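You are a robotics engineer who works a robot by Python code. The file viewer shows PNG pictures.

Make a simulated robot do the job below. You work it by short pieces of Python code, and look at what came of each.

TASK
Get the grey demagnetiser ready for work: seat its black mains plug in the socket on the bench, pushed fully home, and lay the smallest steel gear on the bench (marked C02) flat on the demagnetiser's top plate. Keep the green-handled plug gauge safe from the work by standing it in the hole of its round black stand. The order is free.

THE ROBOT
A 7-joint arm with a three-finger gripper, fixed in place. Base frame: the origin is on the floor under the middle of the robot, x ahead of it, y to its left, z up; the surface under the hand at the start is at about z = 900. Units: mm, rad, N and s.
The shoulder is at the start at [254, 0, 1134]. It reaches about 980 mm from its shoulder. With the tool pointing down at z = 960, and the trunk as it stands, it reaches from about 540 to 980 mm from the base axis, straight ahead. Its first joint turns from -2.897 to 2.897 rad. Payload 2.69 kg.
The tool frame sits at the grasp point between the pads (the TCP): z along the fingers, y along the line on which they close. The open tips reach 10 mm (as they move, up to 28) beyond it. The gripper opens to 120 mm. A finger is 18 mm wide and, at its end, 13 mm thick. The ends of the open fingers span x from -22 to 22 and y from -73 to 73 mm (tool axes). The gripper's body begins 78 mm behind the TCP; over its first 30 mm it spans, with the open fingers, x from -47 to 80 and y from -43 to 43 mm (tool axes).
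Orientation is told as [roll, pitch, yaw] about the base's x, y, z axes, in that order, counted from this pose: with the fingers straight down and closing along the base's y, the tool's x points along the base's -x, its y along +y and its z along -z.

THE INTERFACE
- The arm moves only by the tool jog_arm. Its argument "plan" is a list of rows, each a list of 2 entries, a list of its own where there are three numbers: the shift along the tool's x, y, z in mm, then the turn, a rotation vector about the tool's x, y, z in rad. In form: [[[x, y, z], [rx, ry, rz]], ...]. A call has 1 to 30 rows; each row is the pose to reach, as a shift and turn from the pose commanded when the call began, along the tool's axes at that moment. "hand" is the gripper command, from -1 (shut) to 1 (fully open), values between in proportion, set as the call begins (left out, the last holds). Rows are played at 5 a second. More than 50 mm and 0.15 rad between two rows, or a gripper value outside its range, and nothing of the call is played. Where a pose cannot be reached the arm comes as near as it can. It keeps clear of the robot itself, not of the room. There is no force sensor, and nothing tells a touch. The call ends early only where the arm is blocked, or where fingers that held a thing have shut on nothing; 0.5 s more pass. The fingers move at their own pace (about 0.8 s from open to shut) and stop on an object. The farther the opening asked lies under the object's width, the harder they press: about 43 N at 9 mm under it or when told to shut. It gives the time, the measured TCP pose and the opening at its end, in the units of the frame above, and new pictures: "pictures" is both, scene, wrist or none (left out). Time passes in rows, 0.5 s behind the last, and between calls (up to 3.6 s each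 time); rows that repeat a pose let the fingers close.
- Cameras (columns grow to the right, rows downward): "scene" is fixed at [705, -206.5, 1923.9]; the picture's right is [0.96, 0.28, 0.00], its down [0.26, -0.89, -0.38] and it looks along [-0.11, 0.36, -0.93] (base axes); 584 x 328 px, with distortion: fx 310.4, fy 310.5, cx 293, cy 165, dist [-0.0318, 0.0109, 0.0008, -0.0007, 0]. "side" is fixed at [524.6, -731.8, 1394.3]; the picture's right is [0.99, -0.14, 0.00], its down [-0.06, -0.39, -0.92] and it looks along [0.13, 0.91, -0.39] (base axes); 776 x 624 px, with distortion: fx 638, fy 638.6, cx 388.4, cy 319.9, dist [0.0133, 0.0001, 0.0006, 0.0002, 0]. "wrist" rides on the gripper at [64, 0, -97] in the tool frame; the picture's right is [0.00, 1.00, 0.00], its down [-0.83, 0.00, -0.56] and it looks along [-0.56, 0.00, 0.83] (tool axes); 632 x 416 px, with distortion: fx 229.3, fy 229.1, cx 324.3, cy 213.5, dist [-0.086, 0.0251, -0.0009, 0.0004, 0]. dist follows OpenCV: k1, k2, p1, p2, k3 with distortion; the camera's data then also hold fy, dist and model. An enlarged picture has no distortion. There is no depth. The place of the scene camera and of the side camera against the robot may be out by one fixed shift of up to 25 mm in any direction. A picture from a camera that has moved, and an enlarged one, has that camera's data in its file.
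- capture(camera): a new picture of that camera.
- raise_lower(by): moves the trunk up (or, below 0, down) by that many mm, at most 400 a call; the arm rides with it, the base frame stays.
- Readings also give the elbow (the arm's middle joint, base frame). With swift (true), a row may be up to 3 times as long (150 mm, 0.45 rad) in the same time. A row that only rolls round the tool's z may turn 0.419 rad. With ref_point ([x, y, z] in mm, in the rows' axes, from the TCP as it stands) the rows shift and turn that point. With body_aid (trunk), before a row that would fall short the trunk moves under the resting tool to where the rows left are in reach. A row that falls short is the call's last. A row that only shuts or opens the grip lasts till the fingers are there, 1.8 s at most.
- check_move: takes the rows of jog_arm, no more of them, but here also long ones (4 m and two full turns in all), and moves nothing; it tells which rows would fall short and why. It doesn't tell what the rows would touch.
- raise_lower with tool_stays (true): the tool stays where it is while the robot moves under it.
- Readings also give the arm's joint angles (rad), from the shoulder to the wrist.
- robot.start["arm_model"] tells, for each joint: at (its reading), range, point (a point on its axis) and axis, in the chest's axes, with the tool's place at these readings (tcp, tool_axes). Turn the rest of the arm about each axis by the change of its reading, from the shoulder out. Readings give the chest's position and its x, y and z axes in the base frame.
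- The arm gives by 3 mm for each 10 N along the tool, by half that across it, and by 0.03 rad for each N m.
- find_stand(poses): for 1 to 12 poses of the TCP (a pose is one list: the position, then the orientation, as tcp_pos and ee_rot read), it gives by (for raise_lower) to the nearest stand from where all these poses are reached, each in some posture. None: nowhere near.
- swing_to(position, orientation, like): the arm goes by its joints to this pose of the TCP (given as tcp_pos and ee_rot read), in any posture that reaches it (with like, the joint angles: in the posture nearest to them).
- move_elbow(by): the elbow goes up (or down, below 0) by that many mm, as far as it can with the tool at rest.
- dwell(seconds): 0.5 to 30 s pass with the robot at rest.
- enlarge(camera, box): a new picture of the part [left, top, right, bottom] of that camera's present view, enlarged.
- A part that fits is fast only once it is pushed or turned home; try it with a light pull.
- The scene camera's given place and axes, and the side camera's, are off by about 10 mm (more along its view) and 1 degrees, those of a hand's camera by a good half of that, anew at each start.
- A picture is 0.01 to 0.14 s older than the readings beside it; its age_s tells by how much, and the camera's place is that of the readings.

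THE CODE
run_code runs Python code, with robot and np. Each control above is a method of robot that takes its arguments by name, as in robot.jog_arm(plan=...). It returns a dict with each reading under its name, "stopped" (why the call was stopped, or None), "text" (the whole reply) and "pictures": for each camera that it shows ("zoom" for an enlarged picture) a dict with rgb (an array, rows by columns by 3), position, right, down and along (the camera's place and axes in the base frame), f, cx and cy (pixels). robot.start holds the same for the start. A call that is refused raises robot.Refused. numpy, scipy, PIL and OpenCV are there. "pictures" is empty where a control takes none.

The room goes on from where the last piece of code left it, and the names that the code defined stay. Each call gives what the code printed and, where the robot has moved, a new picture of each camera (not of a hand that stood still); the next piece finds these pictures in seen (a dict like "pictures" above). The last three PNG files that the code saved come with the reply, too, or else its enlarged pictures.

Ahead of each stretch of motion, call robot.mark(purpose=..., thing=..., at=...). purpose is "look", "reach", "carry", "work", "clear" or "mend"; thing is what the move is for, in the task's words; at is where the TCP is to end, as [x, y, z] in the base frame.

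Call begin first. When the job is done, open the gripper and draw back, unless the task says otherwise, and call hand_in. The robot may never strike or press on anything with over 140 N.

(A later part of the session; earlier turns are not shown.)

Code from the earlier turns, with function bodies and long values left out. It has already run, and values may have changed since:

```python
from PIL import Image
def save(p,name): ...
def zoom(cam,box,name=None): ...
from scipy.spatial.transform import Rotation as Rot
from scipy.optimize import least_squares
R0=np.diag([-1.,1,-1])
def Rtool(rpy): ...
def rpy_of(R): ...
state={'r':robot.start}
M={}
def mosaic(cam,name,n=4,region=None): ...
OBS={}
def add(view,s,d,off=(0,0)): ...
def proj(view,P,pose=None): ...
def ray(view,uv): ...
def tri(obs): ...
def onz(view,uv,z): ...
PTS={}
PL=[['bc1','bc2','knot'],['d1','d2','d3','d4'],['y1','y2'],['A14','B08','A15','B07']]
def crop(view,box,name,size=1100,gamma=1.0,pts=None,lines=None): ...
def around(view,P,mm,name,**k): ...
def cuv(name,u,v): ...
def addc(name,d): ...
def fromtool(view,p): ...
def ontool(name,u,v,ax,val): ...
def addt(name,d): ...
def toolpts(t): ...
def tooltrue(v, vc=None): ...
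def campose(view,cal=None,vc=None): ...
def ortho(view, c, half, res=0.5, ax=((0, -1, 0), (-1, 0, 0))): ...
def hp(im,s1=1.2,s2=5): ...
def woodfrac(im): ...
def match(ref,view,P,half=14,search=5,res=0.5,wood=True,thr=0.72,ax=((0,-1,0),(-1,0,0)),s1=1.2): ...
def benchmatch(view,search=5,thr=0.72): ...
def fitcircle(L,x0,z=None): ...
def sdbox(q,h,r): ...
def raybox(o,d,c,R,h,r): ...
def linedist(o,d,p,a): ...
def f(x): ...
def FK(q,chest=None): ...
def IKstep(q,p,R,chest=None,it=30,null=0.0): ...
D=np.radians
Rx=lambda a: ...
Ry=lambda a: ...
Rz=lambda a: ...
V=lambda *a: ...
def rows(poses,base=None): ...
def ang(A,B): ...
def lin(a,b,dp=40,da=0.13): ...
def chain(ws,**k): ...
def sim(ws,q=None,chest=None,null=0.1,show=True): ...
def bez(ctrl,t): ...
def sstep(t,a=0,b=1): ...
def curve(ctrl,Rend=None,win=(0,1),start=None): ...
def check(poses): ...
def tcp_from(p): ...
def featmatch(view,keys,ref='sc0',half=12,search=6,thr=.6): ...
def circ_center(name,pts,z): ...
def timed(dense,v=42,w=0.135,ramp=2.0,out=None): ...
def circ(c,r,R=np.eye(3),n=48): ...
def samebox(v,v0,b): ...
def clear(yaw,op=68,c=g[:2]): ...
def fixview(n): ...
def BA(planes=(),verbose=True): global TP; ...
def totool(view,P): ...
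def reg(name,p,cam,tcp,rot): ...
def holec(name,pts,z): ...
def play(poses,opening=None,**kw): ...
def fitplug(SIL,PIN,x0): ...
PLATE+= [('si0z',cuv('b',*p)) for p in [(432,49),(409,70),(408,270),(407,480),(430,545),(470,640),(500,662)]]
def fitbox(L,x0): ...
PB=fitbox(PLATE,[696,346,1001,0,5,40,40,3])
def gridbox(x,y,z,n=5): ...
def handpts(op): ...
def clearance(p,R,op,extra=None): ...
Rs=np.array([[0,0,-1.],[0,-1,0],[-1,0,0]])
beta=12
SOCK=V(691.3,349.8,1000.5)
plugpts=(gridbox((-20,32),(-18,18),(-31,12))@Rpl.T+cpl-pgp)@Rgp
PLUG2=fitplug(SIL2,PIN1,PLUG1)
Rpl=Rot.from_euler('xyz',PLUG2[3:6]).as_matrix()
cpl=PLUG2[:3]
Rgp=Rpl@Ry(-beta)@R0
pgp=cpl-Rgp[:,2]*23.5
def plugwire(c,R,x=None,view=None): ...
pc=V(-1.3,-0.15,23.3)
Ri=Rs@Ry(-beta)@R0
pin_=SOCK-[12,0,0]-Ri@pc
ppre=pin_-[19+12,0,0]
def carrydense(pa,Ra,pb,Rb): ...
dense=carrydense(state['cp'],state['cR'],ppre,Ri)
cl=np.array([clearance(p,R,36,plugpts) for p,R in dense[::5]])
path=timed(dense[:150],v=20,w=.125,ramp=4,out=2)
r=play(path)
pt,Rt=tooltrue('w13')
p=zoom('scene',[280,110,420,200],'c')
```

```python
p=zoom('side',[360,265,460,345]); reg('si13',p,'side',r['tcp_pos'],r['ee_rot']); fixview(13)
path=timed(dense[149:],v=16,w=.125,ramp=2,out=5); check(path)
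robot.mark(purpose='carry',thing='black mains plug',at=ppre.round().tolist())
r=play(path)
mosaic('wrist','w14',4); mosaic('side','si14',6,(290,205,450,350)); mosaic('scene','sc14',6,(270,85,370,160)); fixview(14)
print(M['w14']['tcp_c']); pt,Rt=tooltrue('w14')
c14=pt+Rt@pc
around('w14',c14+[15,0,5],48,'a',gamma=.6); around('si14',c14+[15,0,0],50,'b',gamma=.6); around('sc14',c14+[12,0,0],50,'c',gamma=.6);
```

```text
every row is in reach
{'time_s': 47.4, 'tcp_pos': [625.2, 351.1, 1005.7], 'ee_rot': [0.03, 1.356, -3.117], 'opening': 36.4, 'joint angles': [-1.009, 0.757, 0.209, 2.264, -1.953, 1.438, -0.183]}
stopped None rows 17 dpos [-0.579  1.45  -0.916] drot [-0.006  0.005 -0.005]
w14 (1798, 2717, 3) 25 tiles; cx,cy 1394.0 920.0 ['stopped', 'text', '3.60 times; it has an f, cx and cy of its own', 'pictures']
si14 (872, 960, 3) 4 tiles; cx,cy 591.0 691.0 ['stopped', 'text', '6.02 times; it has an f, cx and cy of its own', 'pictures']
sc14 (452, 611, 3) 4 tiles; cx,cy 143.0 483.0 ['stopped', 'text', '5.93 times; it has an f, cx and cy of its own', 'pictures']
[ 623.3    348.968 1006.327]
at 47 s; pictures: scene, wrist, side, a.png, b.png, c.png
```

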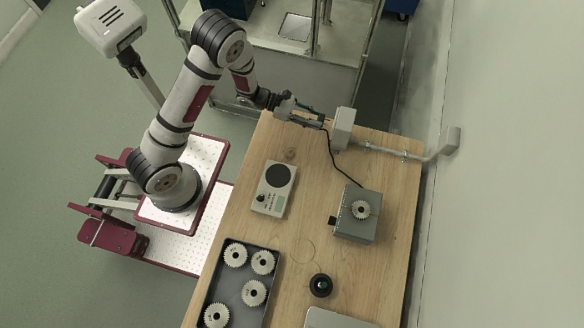

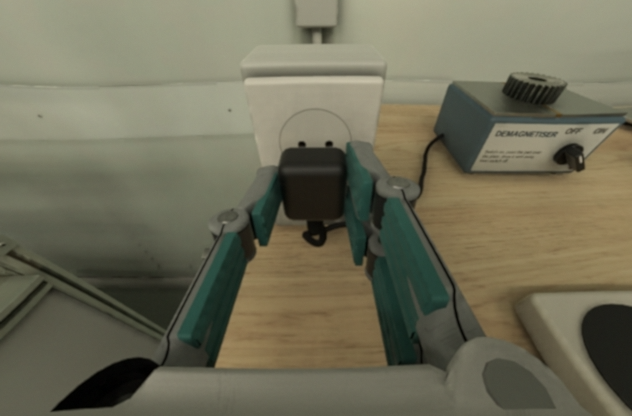

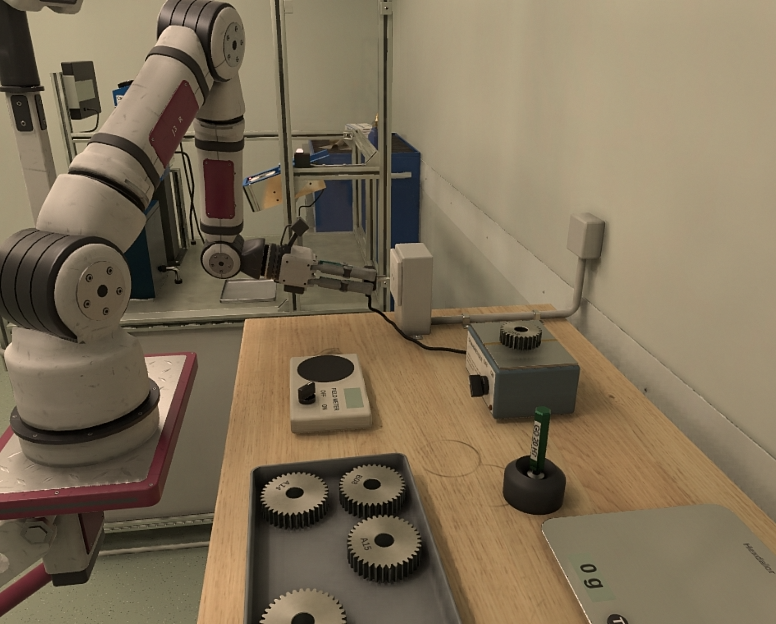

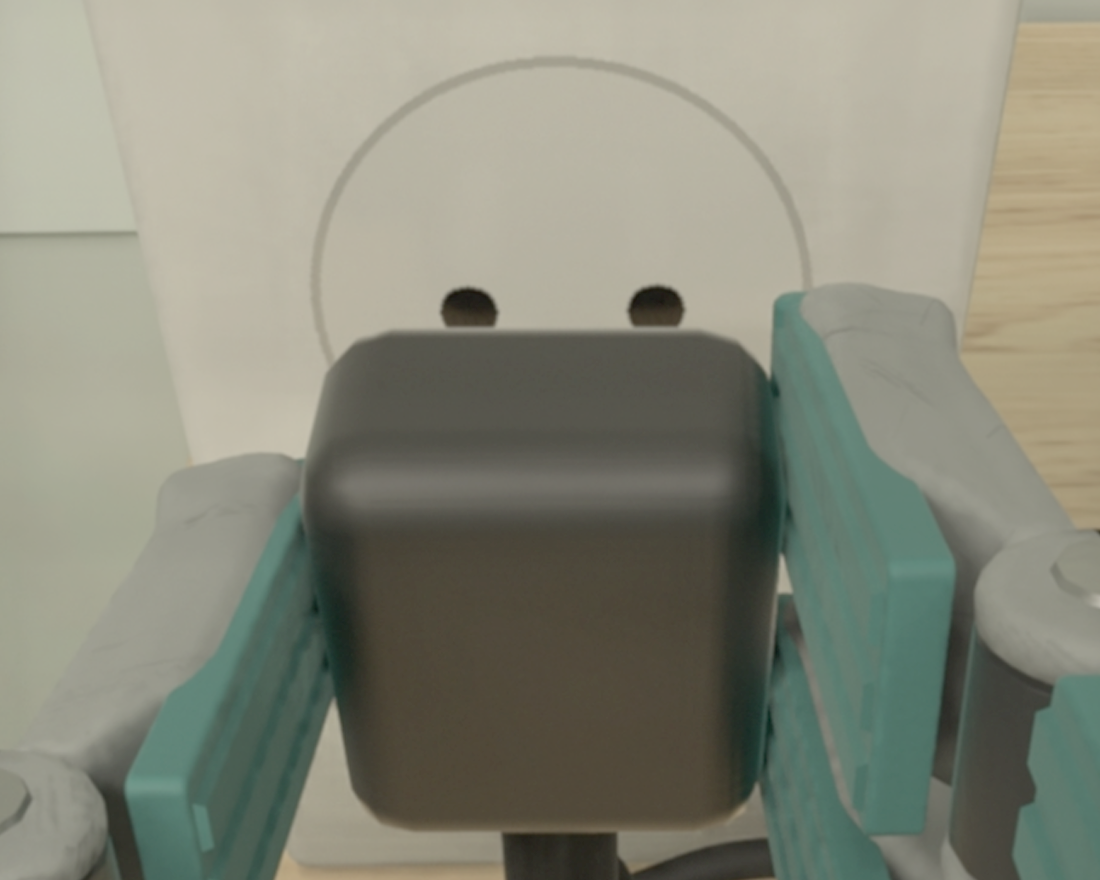

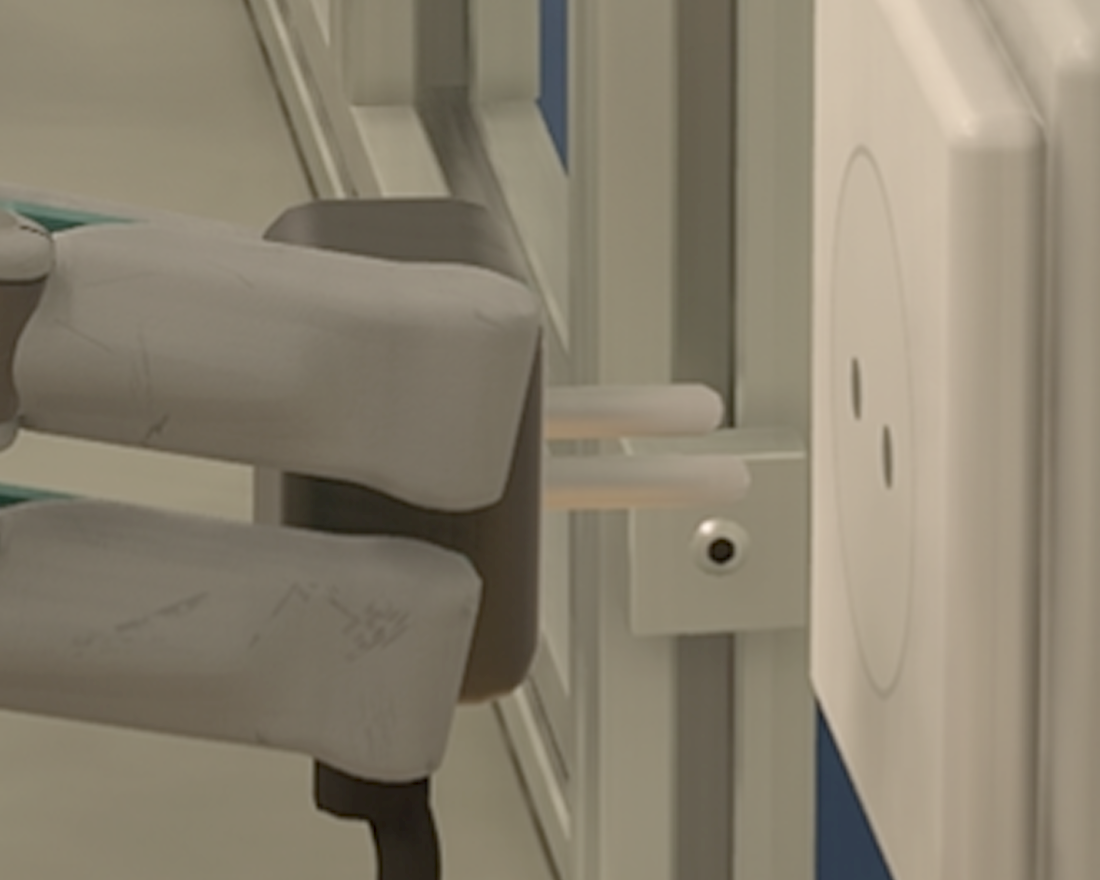

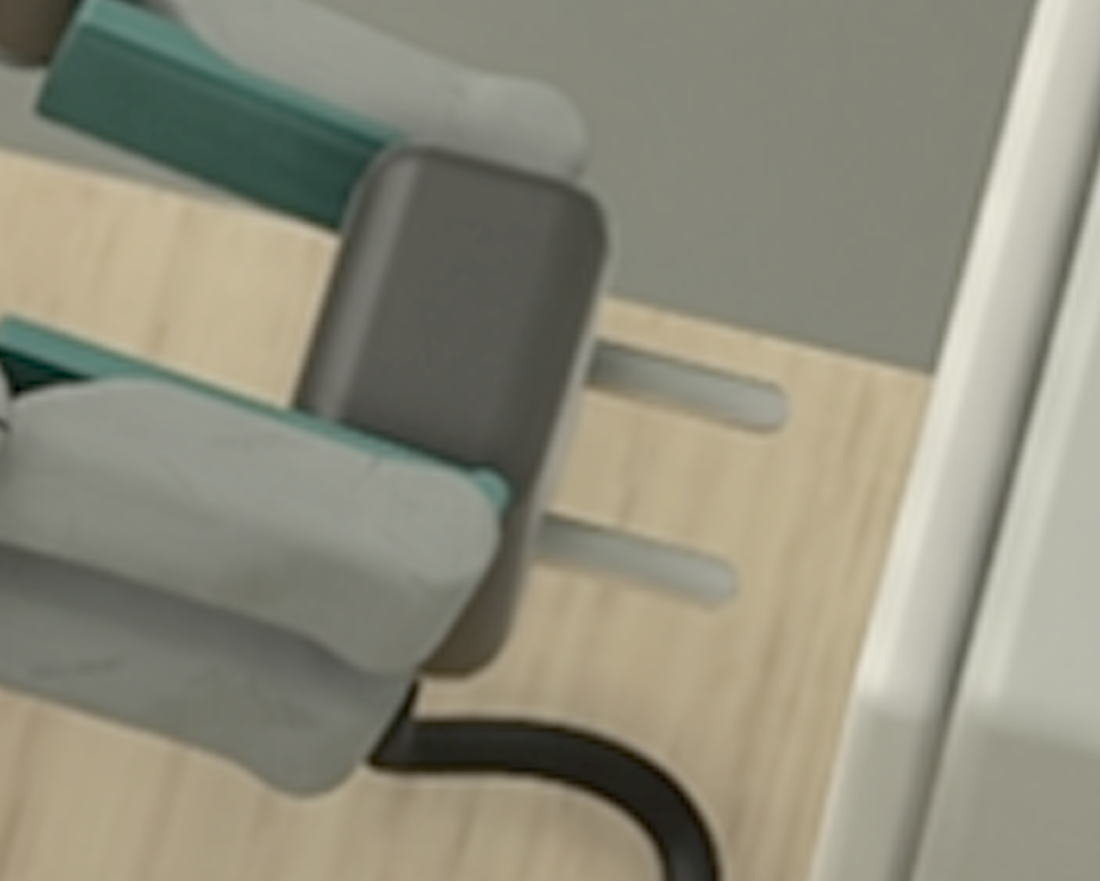

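```python
addc('a',dict(hL=(469.5,312),hR=(656,309.5)))
addc('b',dict(hL=(856,388.5),hR=(887.5,457)))
SIL14=[('w14',cuv('a',*p)) for p in [(400,331),(545,331),(690,331),(735,345),(355,346),(326,385),(304,490),(326,640),(350,775),(377,816),(420,829),(560,830),(695,829),(735,813),(758,770),(776,595)]]+[('sc14',cuv('c',*p)) for p in [(340,232),(297,395),(420,148),(500,165),(570,185),(606,245),(585,330),(548,480),(510,625),(460,679)]]+[('si14',cuv('b',*p)) for p in [(330,199),(450,198),(275,222),(510,245),(541,560),(539,640),(480,702)]]
PIN14=[('si14',cuv('b',*p),s) for p,s in [((560,412.5),-1),((690,408.5),-1),((560,483),1),((715,479.5),1)]]+[('sc14',cuv('c',*p),s) for p,s in [((610,368),-1),((758,405),-1),((560,540),1),((706,580.5),1)]]
TIP14=[{'si14':cuv('b',724,407.5),'sc14':cuv('c',789,413)},{'si14':cuv('b',750,478.5),'sc14':cuv('c',737,588)}]
for k in list(OBS):
    if k.startswith('_') and len(OBS[k])<2: del OBS[k]
benchmatch('w14',search=6,thr=.72)
BA(PL,verbose=['hL','hR'])
def fitpose(SIL,PIN,c0,R0_):
    rs=[ray(v,uv) for v,uv in SIL]; rp=[(*ray(v,uv),s) for v,uv,s in PIN]
    def f(x):
        R=Rot.from_rotvec(x[3:6]).as_matrix()@R0_
        return [raybox(o,d,x[:3],R,PLUG2[6:9],PLUG2[9]) for o,d in rs]+[1.5*linedist(o,d,x[:3]+R@[0,s*9.5,0],R[:,2]) for o,d,s in rp]
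    s=least_squares(f,np.r_[c0,0,0,0],x_scale=[1,1,1,.02,.02,.02]); print('fit',s.x[:3],'deg',np.degrees(s.x[3:6]),'max',np.abs(s.fun).max()); return s.x[:3],Rot.from_rotvec(s.x[3:6]).as_matrix()@R0_
cc,RR=fitpose(SIL14,PIN14,c14,Rs)
print('tips model',[cc+RR@[0,s*9.5,-31] for s in (-1,1)]); print('tips tri',[tri(t) for t in TIP14])
pt,Rt=tooltrue('w14'); print('in tool',totool('w14',cc),np.degrees(Rot.from_matrix((Rt@R0.T@Ry(beta)).T@RR).as_rotvec()))
print('tool rot vs ideal',np.degrees(Rot.from_matrix(Rt@Ri.T).as_rotvec()))
PB=fitbox(PLATE,PB)
ims=[around(v,c14+[15,0,0],50,'t',gamma=.6,size=800,lines=plugwire(cc,RR,view=v),pts=[PTS['hL'],PTS['hR']]) for v in ['w14','si14','sc14']]
h=min(i.shape[0] for i in ims); Image.fromarray(np.hstack([i[:h] for i in ims])).save('t.png')
```

```text
w14 10 matches; shift [-0.302 -0.691  0.   ] [0.259 0.178 0.   ]
cost 101.1 n 642 bench 900.71 TP [  22.2    3.9   61.4   10.3  -37.4   21.9    4.3   17.    42.1 -127.6  -91.7    6.4   42.6]
scene [ 4.4  5.8 -7.1] [6.8 0.1 7.2] sd [0.9 1.  1.2] [0.9 0.9 0.8]
side [ -1.2  -3.9 -10. ] [-0.5  2.5 -4.5] sd [0.7 0.9 0.7] [0.4 0.8 0.4]
wrist [6.1 2.8 4.5] [-9.5  3.2 20.3] sd [0.1 0.2 0.4] [0.7 0.8 0.8]
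sc0 88 rms 0.31
si0 73 rms 0.4
si0z 2 rms 0.11
si14 2 rms 0.08
si9 2 rms 0.63
w0 67 rms 0.34 [ 0.1 -0.1  0.2  1.2 -0.8 -0.1] true-reading [ 0.1 -0.1  0.2]
w1 31 rms 0.33 [ 0.1 -1.2  0.3  0.  -0.5  0.6] true-reading [ 0.4 -1.   1. ]
w10 10 rms 0.69 [ 0.1 -0.1 -0.4 -0.   0.8 -0.6] true-reading [-0.4  0.6  0.6]
w14 12 rms 0.08 [ 0.4  0.2 -0.2 -0.3  0.2  0.9] true-reading [-0.6 -0.9  0.1]
w2 36 rms 0.21 [-0.7  1.   0.2 -0.5 -0.2  2.1] true-reading [-0.5 -0.3  0.7]
w4 8 rms 0.48 [-0.2 -0.2 -0.5 -0.8 -0.4 -1.1] true-reading [0.8 0.2 0.4]
w5 20 rms 0.33 [ 0.3  0.5 -0.   0.9 -0.1  0. ] true-reading [1.4 1.1 0.4]
w9 21 rms 0.34 [-0.1 -0.   0.6 -0.8  0.5 -0.8] true-reading [0.4 0.5 1.5]
hL [ 690.95  359.1  1000.58] [0.5 0.6 0.4] {'si0z': 0.1, 'w14': 0.1, 'si14': 0.1}
hR [ 690.99  340.12 1000.57] [0.4 0.5 0.4] {'si0z': 0.2, 'w14': 0.2, 'si14': 0.1}
fit [647.101 350.153 999.667] deg [0.611 1.449 0.268] max 0.61970849109903
tips model [array([678.048, 359.802, 998.985]), array([678.134, 340.803, 998.782])]
tips tri [(array([678.421, 359.402, 999.271]), array([0.304, 0.304])), (array([678.124, 340.542, 999.012]), array([0.327, 0.327]))]
in tool [-1.183 -0.033 23.29 ] [-0.508 -1.093 -0.96 ]
tool rot vs ideal [-0.353  0.356 -0.233]
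[ 695.615  349.631 1000.892    0.079    4.239   41.778   41.807    2.399] 0.2710314047889635
at 47 s; pictures: none, as the robot has not moved
```

```python
HOLE=(PTS['hL']+PTS['hR'])/2
tipnow=V(678.2,350.1,999.0)
dR=Rot.from_rotvec(-D([0.6,1.2,0.1])).as_matrix()
tgt=HOLE+[-2.0,0,0]
pn=tgt+dR@(state['cp']-tipnow); Rn=dR@state['cR']; print(pn-state['cp'])
robot.mark(purpose='carry',thing='black mains plug',at=pn.round().tolist())
r=play(timed(curve([pn-[5,0,0],pn],Rn),v=5,ramp=1,out=3))
def look(n):
    r=state['r']
    p=zoom('wrist',[235,68,395,228]); reg(f'w{n}',p,'wrist',r['tcp_pos'],r['ee_rot'])
    p=zoom('side',[330,240,430,320]); reg(f'si{n}',p,'side',r['tcp_pos'],r['ee_rot'])
    p=zoom('scene',[285,98,365,143]); reg(f'sc{n}',p,'scene',r['tcp_pos'],r['ee_rot']); fixview(n)
    print(M[f'w{n}']['tcp_c'])
    crop(f'w{n}',(90,0,540,415),'a',gamma=.6); around(f'si{n}',HOLE+[-20,0,0],42,'b',gamma=.6); around(f'sc{n}',HOLE+[-20,0,0],42,'c',gamma=.6)
look(15)
```

```text
[10.624 -0.324  0.483]
{'time_s': 48.7, 'tcp_pos': [634.9, 349.7, 1005.2], 'ee_rot': [0.056, 1.376, -3.091], 'opening': 36.4, 'joint angles': [-1.002, 0.77, 0.19, 2.253, -1.977, 1.447, -0.183]}
stopped None rows 5 dpos [-1.504  0.374 -1.899] drot [-0.     0.006 -0.003]
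[ 633.313  348.636 1007.413]
at 49 s; pictures: scene, wrist, side, a.png, b.png, c.png
```

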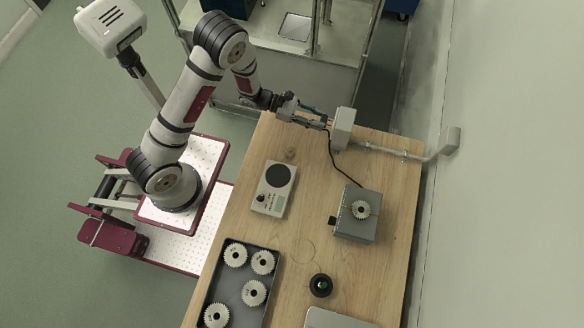

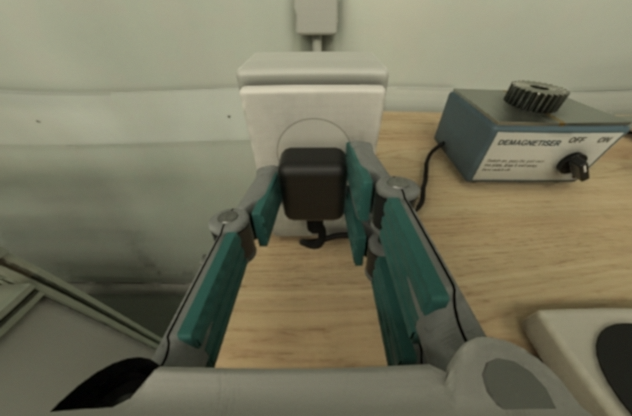

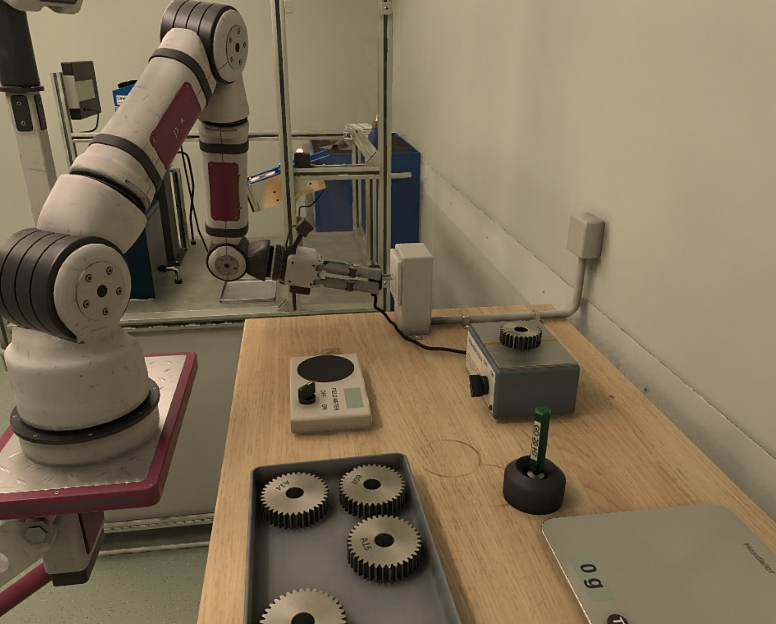

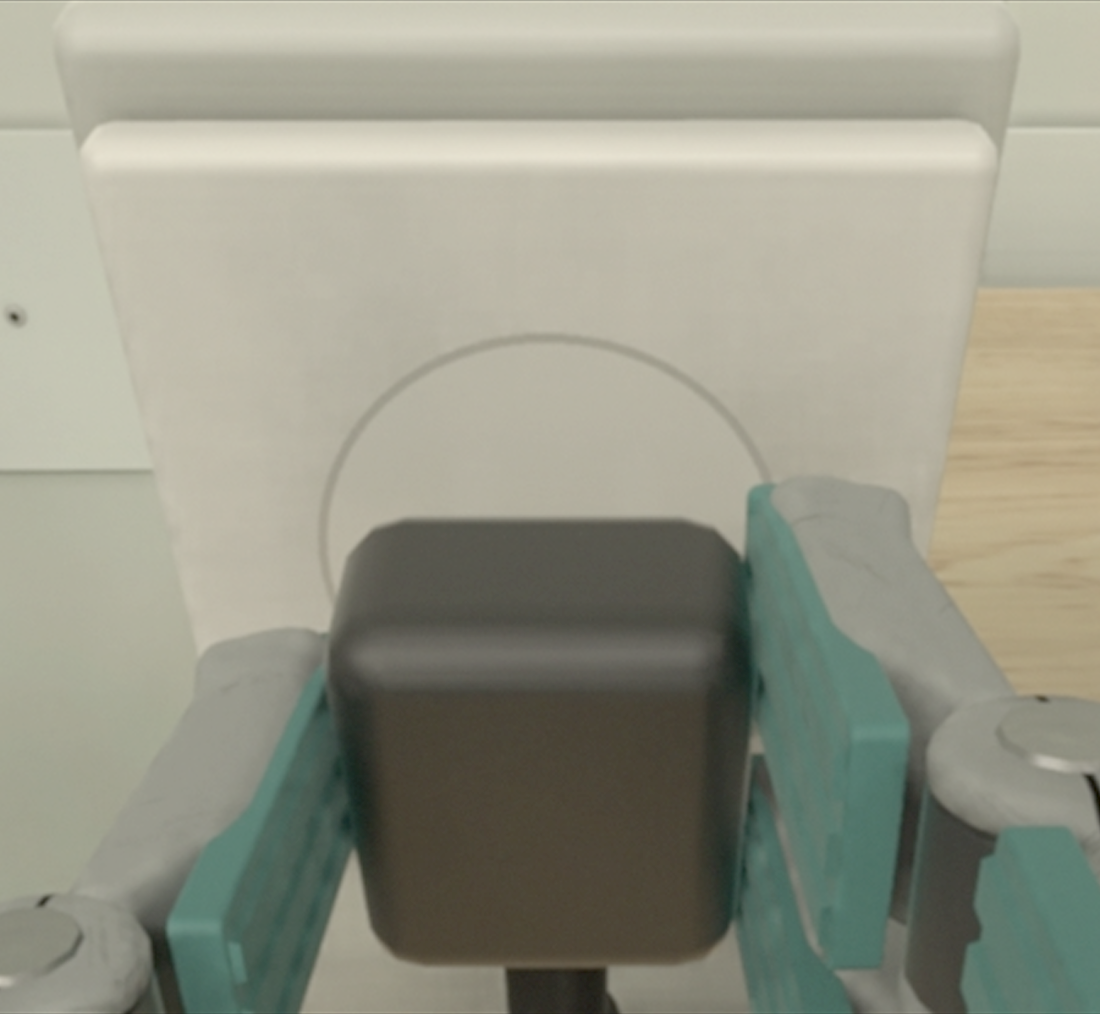

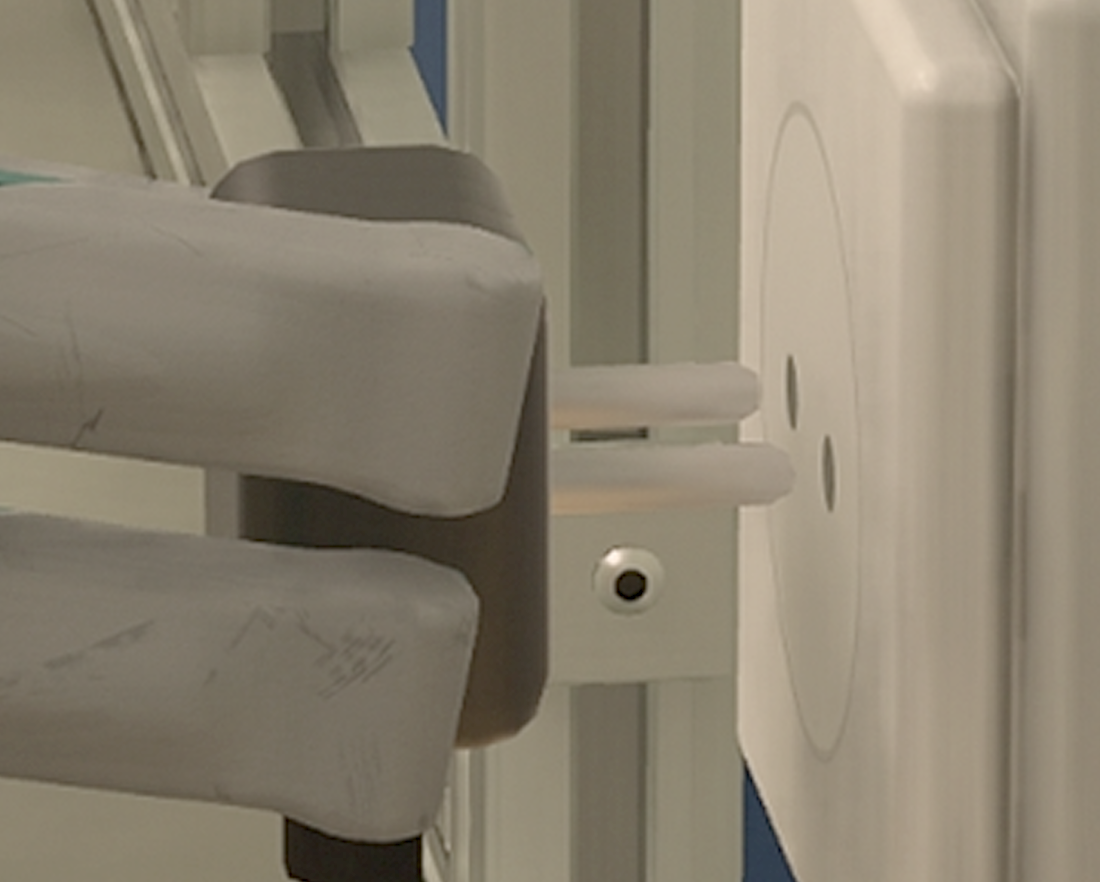

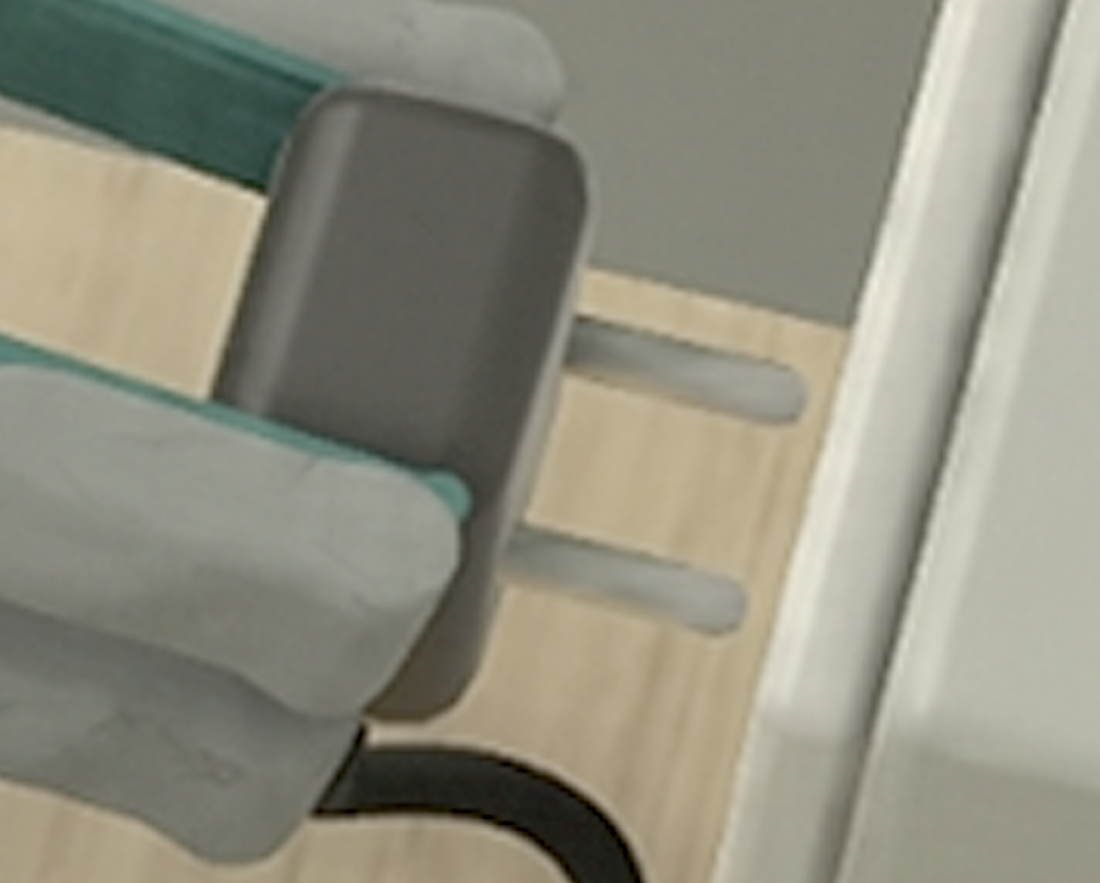

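```python
T=[tri({'si15':cuv('b',763,391),'sc15':cuv('c',808,404)}),tri({'si15':cuv('b',796,472),'sc15':cuv('c',746,613)})]; print(T,HOLE)
tipm=(T[0][0]+T[1][0])/2; err=HOLE-tipm; print(err)
assert np.abs(err[1:]).max()<0.9
phome=state['cp']+[err[0]+19,err[1],err[2]]; p0=state['cp']+[0,err[1],err[2]]
path=[(p0+[d,0,0],state['cR']) for d in (1.2,3.5,6.5,10,13.5,17,20,22.5)]+[(phome+[o,0,-0.1*o],state['cR']) for o in (3,4.5,5)]
robot.mark(purpose='work',thing='black mains plug',at=phome.round().tolist())
r=play(path)
look(16)
```

```text
[(array([ 688.527,  358.536, 1000.98 ]), array([0.055, 0.055])), (array([ 688.191,  339.463, 1001.066]), array([0.089, 0.089]))] [ 690.973  349.611 1000.579]
[ 2.614  0.611 -0.444]
{'time_s': 51.2, 'tcp_pos': [651.9, 351.6, 1006.1], 'ee_rot': [0.064, 1.381, -3.088], 'opening': 36.4, 'joint angles': [-0.96, 0.785, 0.188, 2.22, -2.016, 1.436, -0.202]}
stopped None rows 11 dpos [-11.118   1.663  -0.055] drot [-0.002  0.001 -0.007]
[ 651.351  348.36  1005.672]
at 51 s; pictures: scene, wrist, side, a.png, b.png, c.png
```

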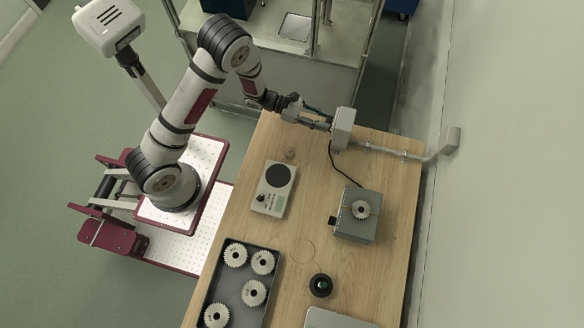

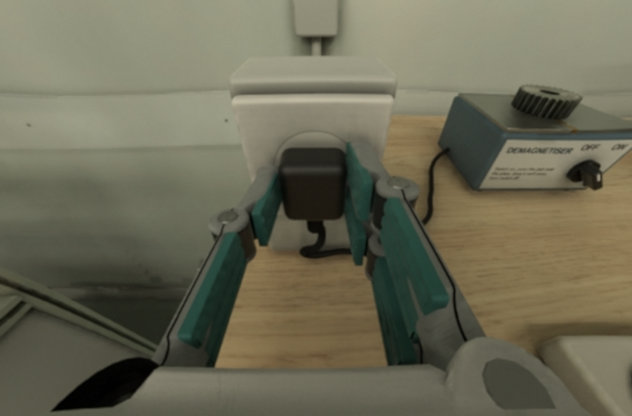

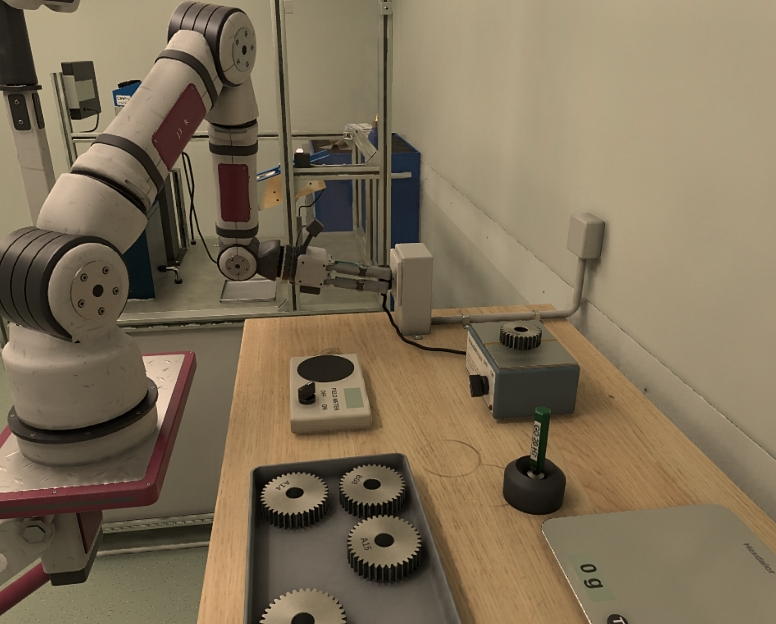

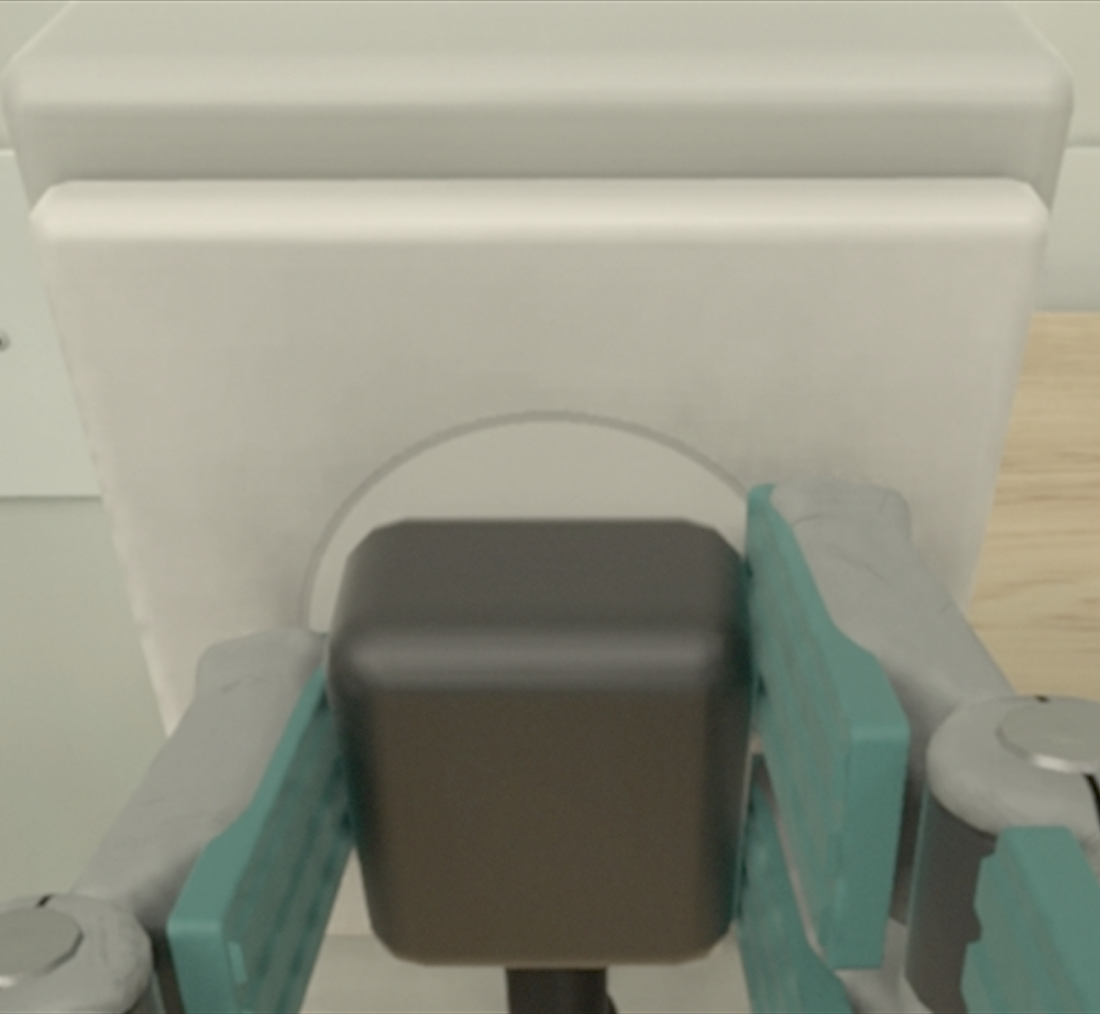

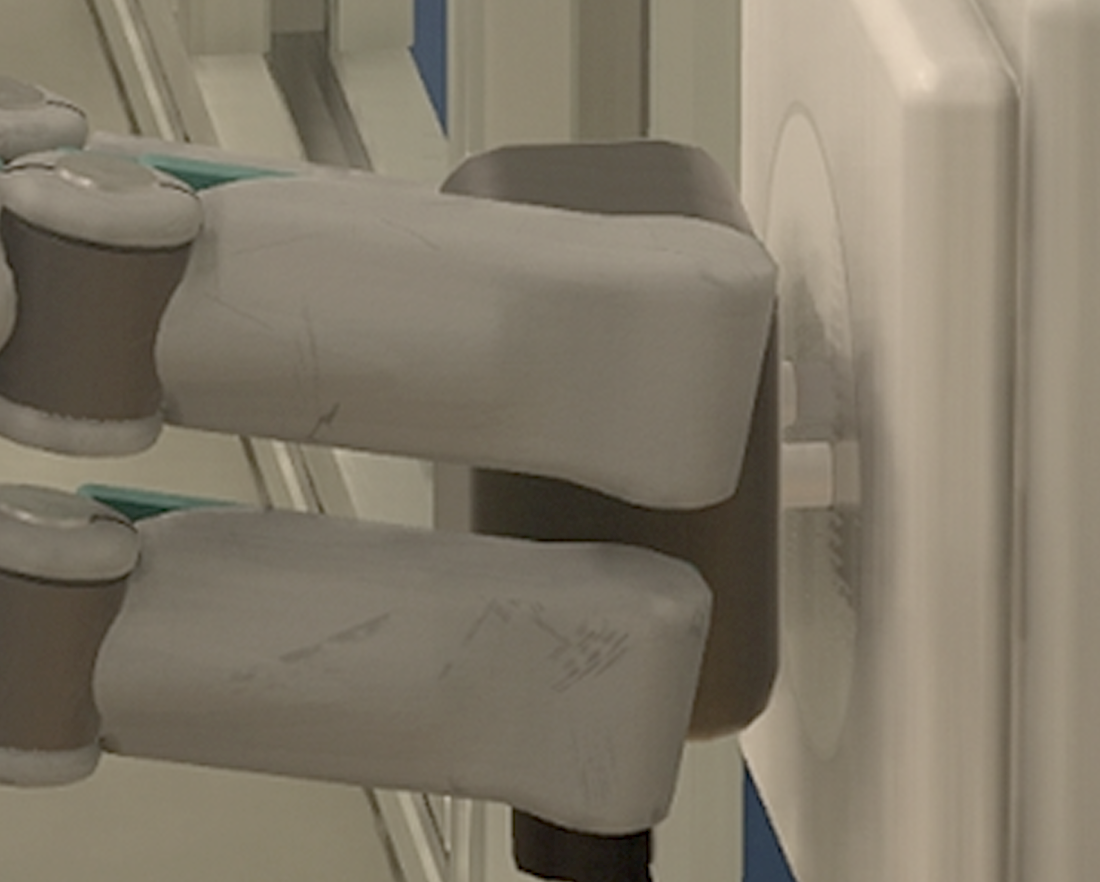

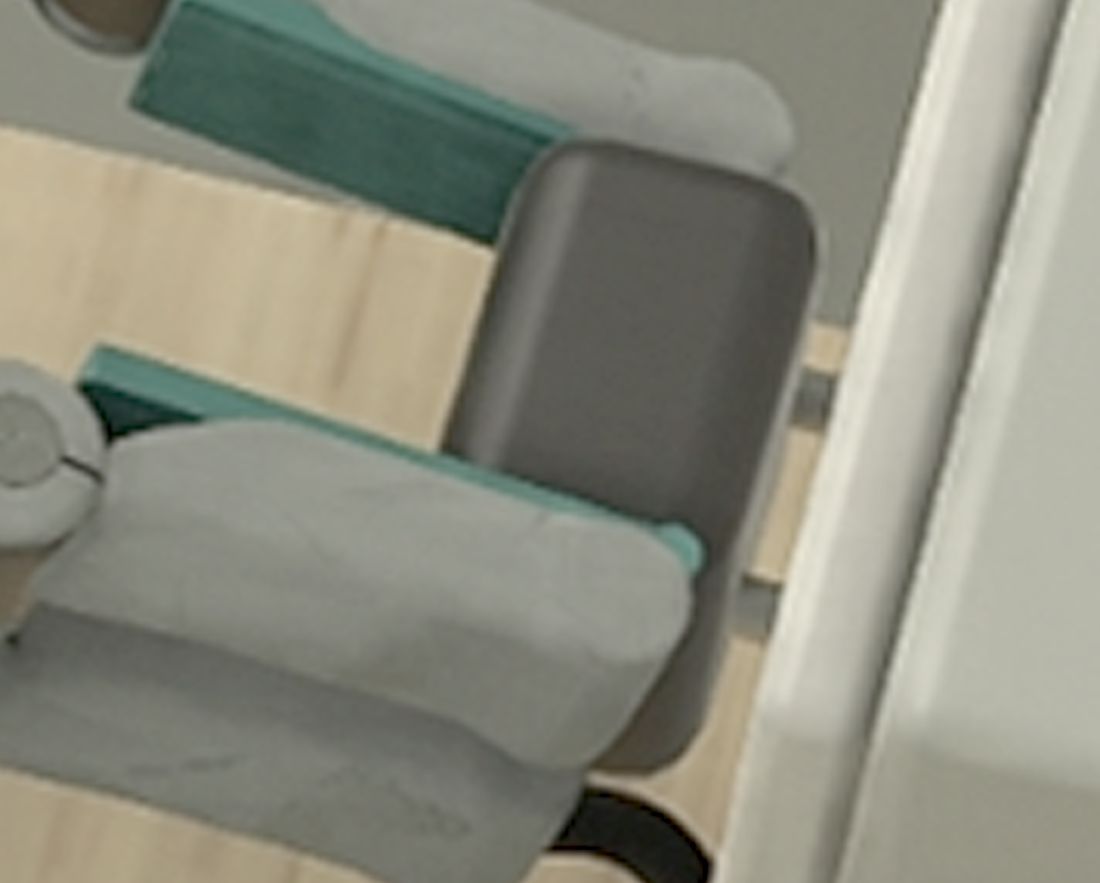

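```python
robot.mark(purpose='work',thing='black mains plug',at=phome.round().tolist())
r=play([(phome+[o,0,-0.1*o],state['cR']) for o in (6.5,9,11.5,13.3,14)])
look(17)
```

```text
{'time_s': 52.3, 'tcp_pos': [655.2, 350.6, 1005.4], 'ee_rot': [0.063, 1.376, -3.082], 'opening': 36.4, 'joint angles': [-0.951, 0.78, 0.185, 2.218, -2.03, 1.422, -0.208]}
stopped None rows 5 dpos [-16.818   0.663   0.145] drot [-0.002  0.006 -0.   ]
[ 656.405  348.45  1004.81 ]
at 52 s; pictures: scene, wrist, side, a.png, b.png, c.png
```

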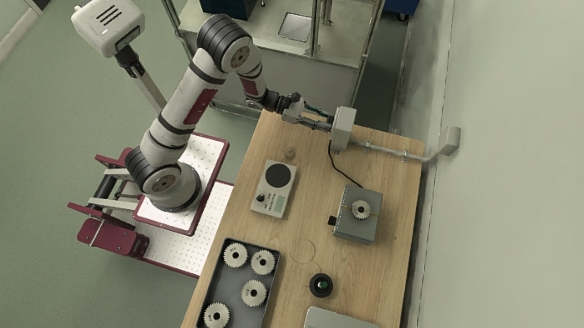

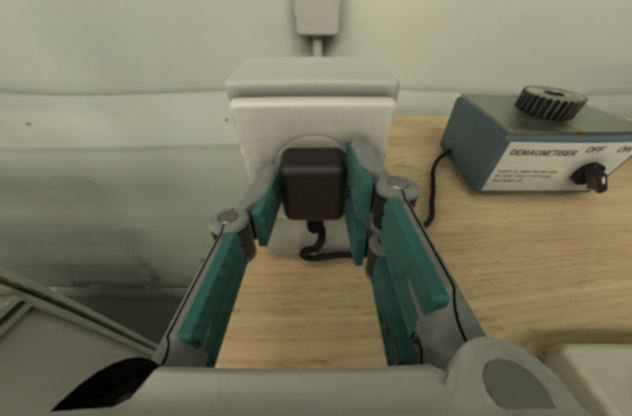

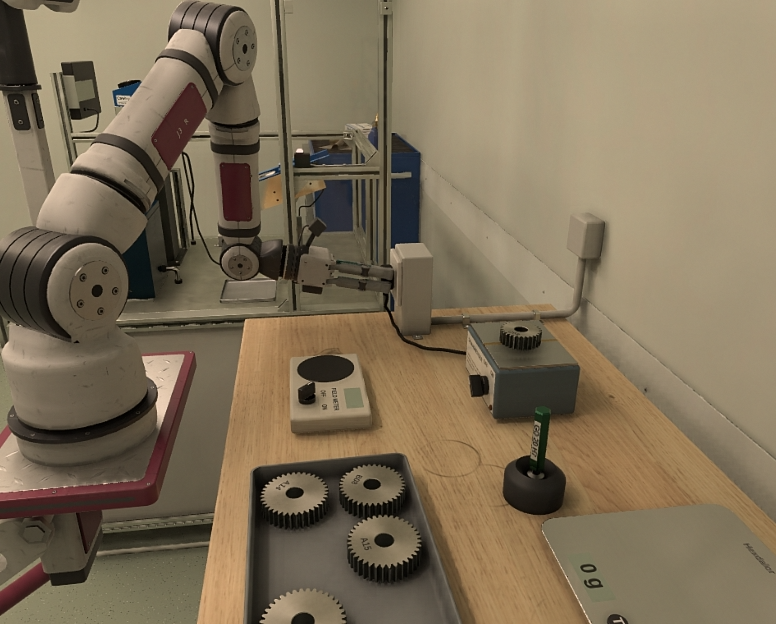

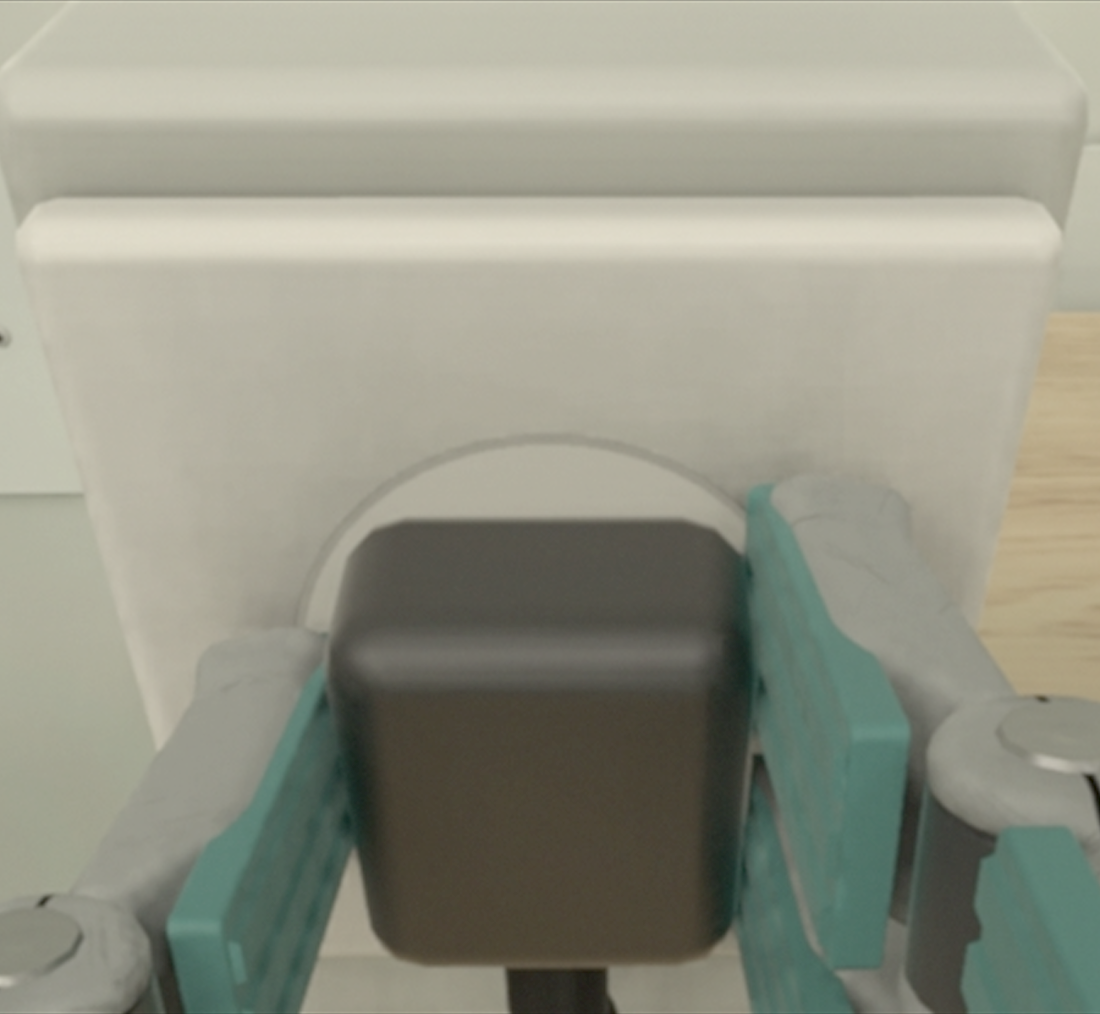

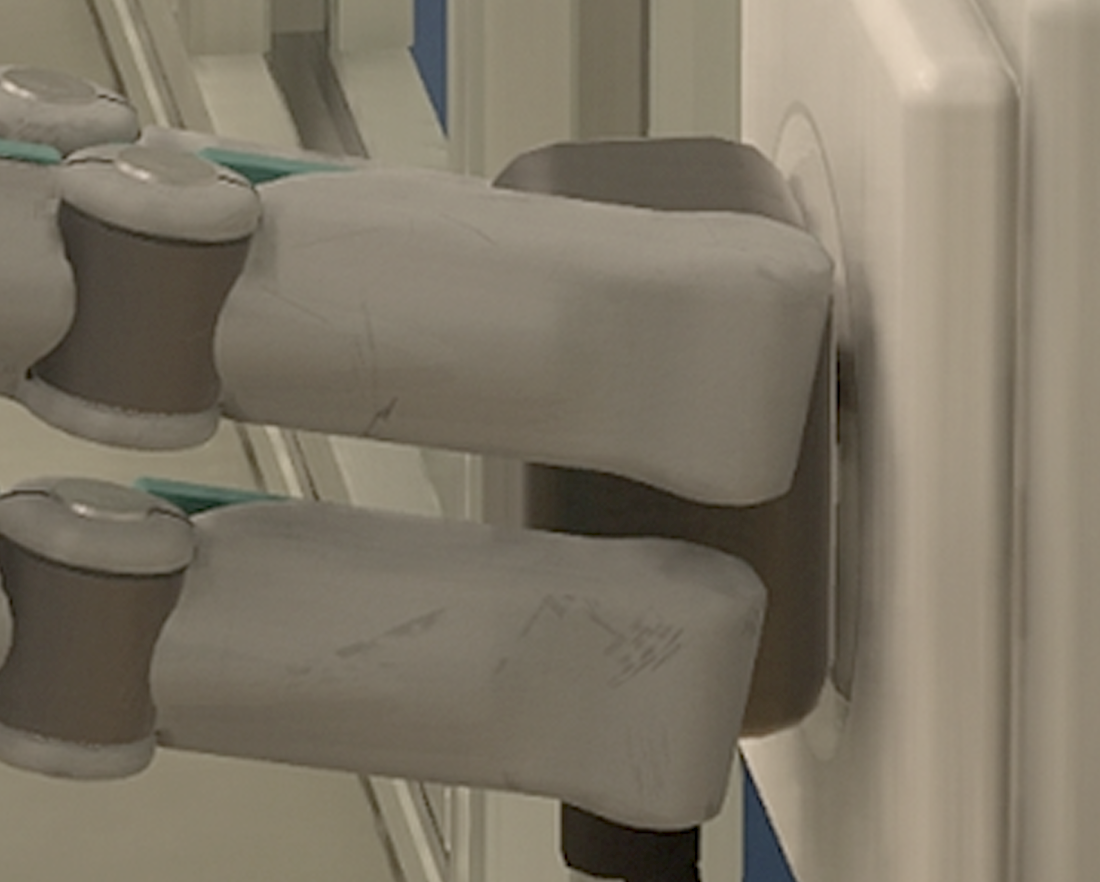

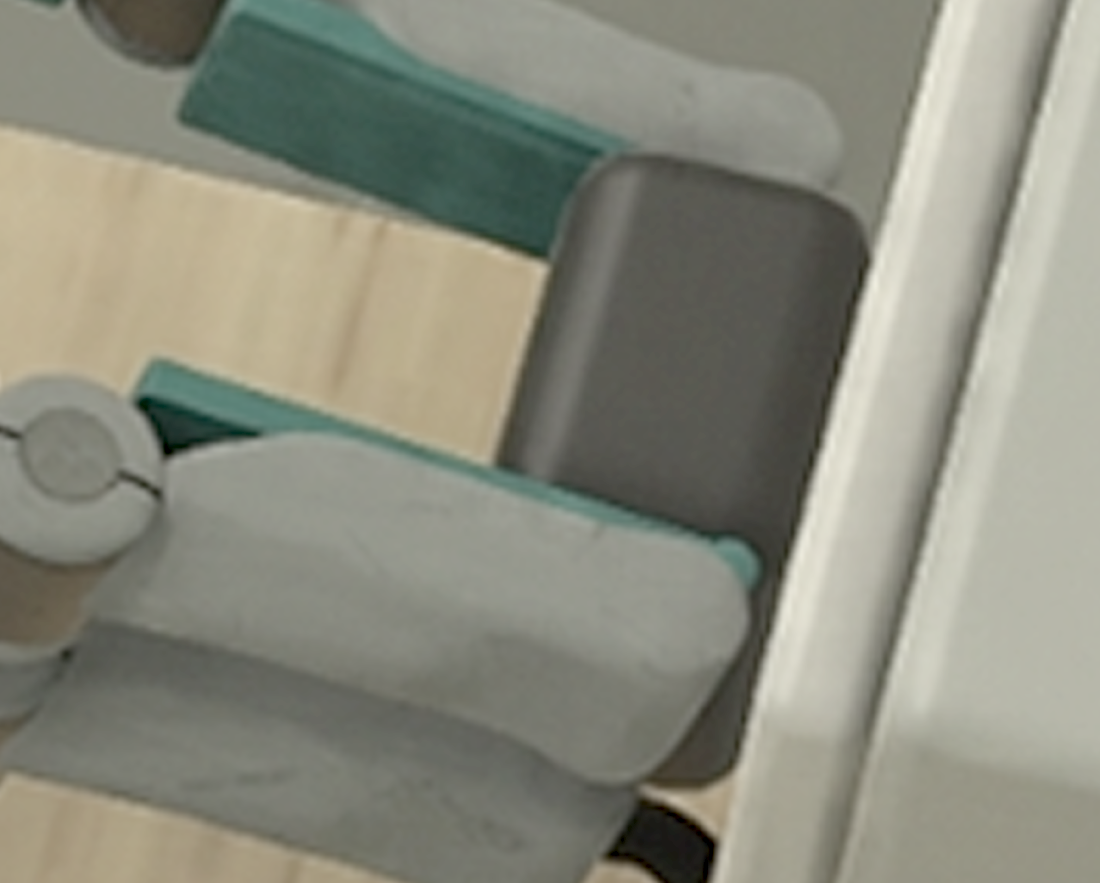

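```python
robot.mark(purpose='work',thing='black mains plug',at=(phome+[-2,0,0]).round().tolist())
r=play([(phome+[o,0,-0.1*o],state['cR']) for o in (11,6,1.5,-1.2,-2.2)])
look(18)
AX=((1,0,0),(0,0,-1))
for v in ['si16','si18']: print(v,match('si17',v,V(679,332,999),half=12,search=6,res=.2,wood=False,thr=.3,ax=AX))
for v in ['sc16','sc18']: print(v,match('sc17',v,V(670,355,1015),half=13,search=6,res=.25,wood=False,thr=.3))
```

```text
{'time_s': 53.6, 'tcp_pos': [655.2, 350.6, 1005.3], 'ee_rot': [0.056, 1.378, -3.09], 'opening': 36.0, 'joint angles': [-0.956, 0.78, 0.185, 2.224, -2.026, 1.428, -0.202]}
stopped None rows 5 dpos [-0.618  0.663 -1.575] drot [-0.     0.004 -0.002]
[ 655.791  348.843 1005.697]
si16 (array([433.197, 325.078]), 0.8268088102340698, array([-3.795,  0.   , -0.217]))
si18 (array([449.623, 323.903]), 0.9776047468185425, array([ 0.037,  0.   , -0.106]))
sc16 (array([303.827, 147.085]), 0.958243727684021, array([-4.084,  0.097,  0.   ]))
sc18 (array([312.172, 149.44 ]), 0.9847058653831482, array([-0.059, -0.074,  0.   ]))
at 54 s; pictures: scene, wrist, side, a.png, b.png, c.png
```

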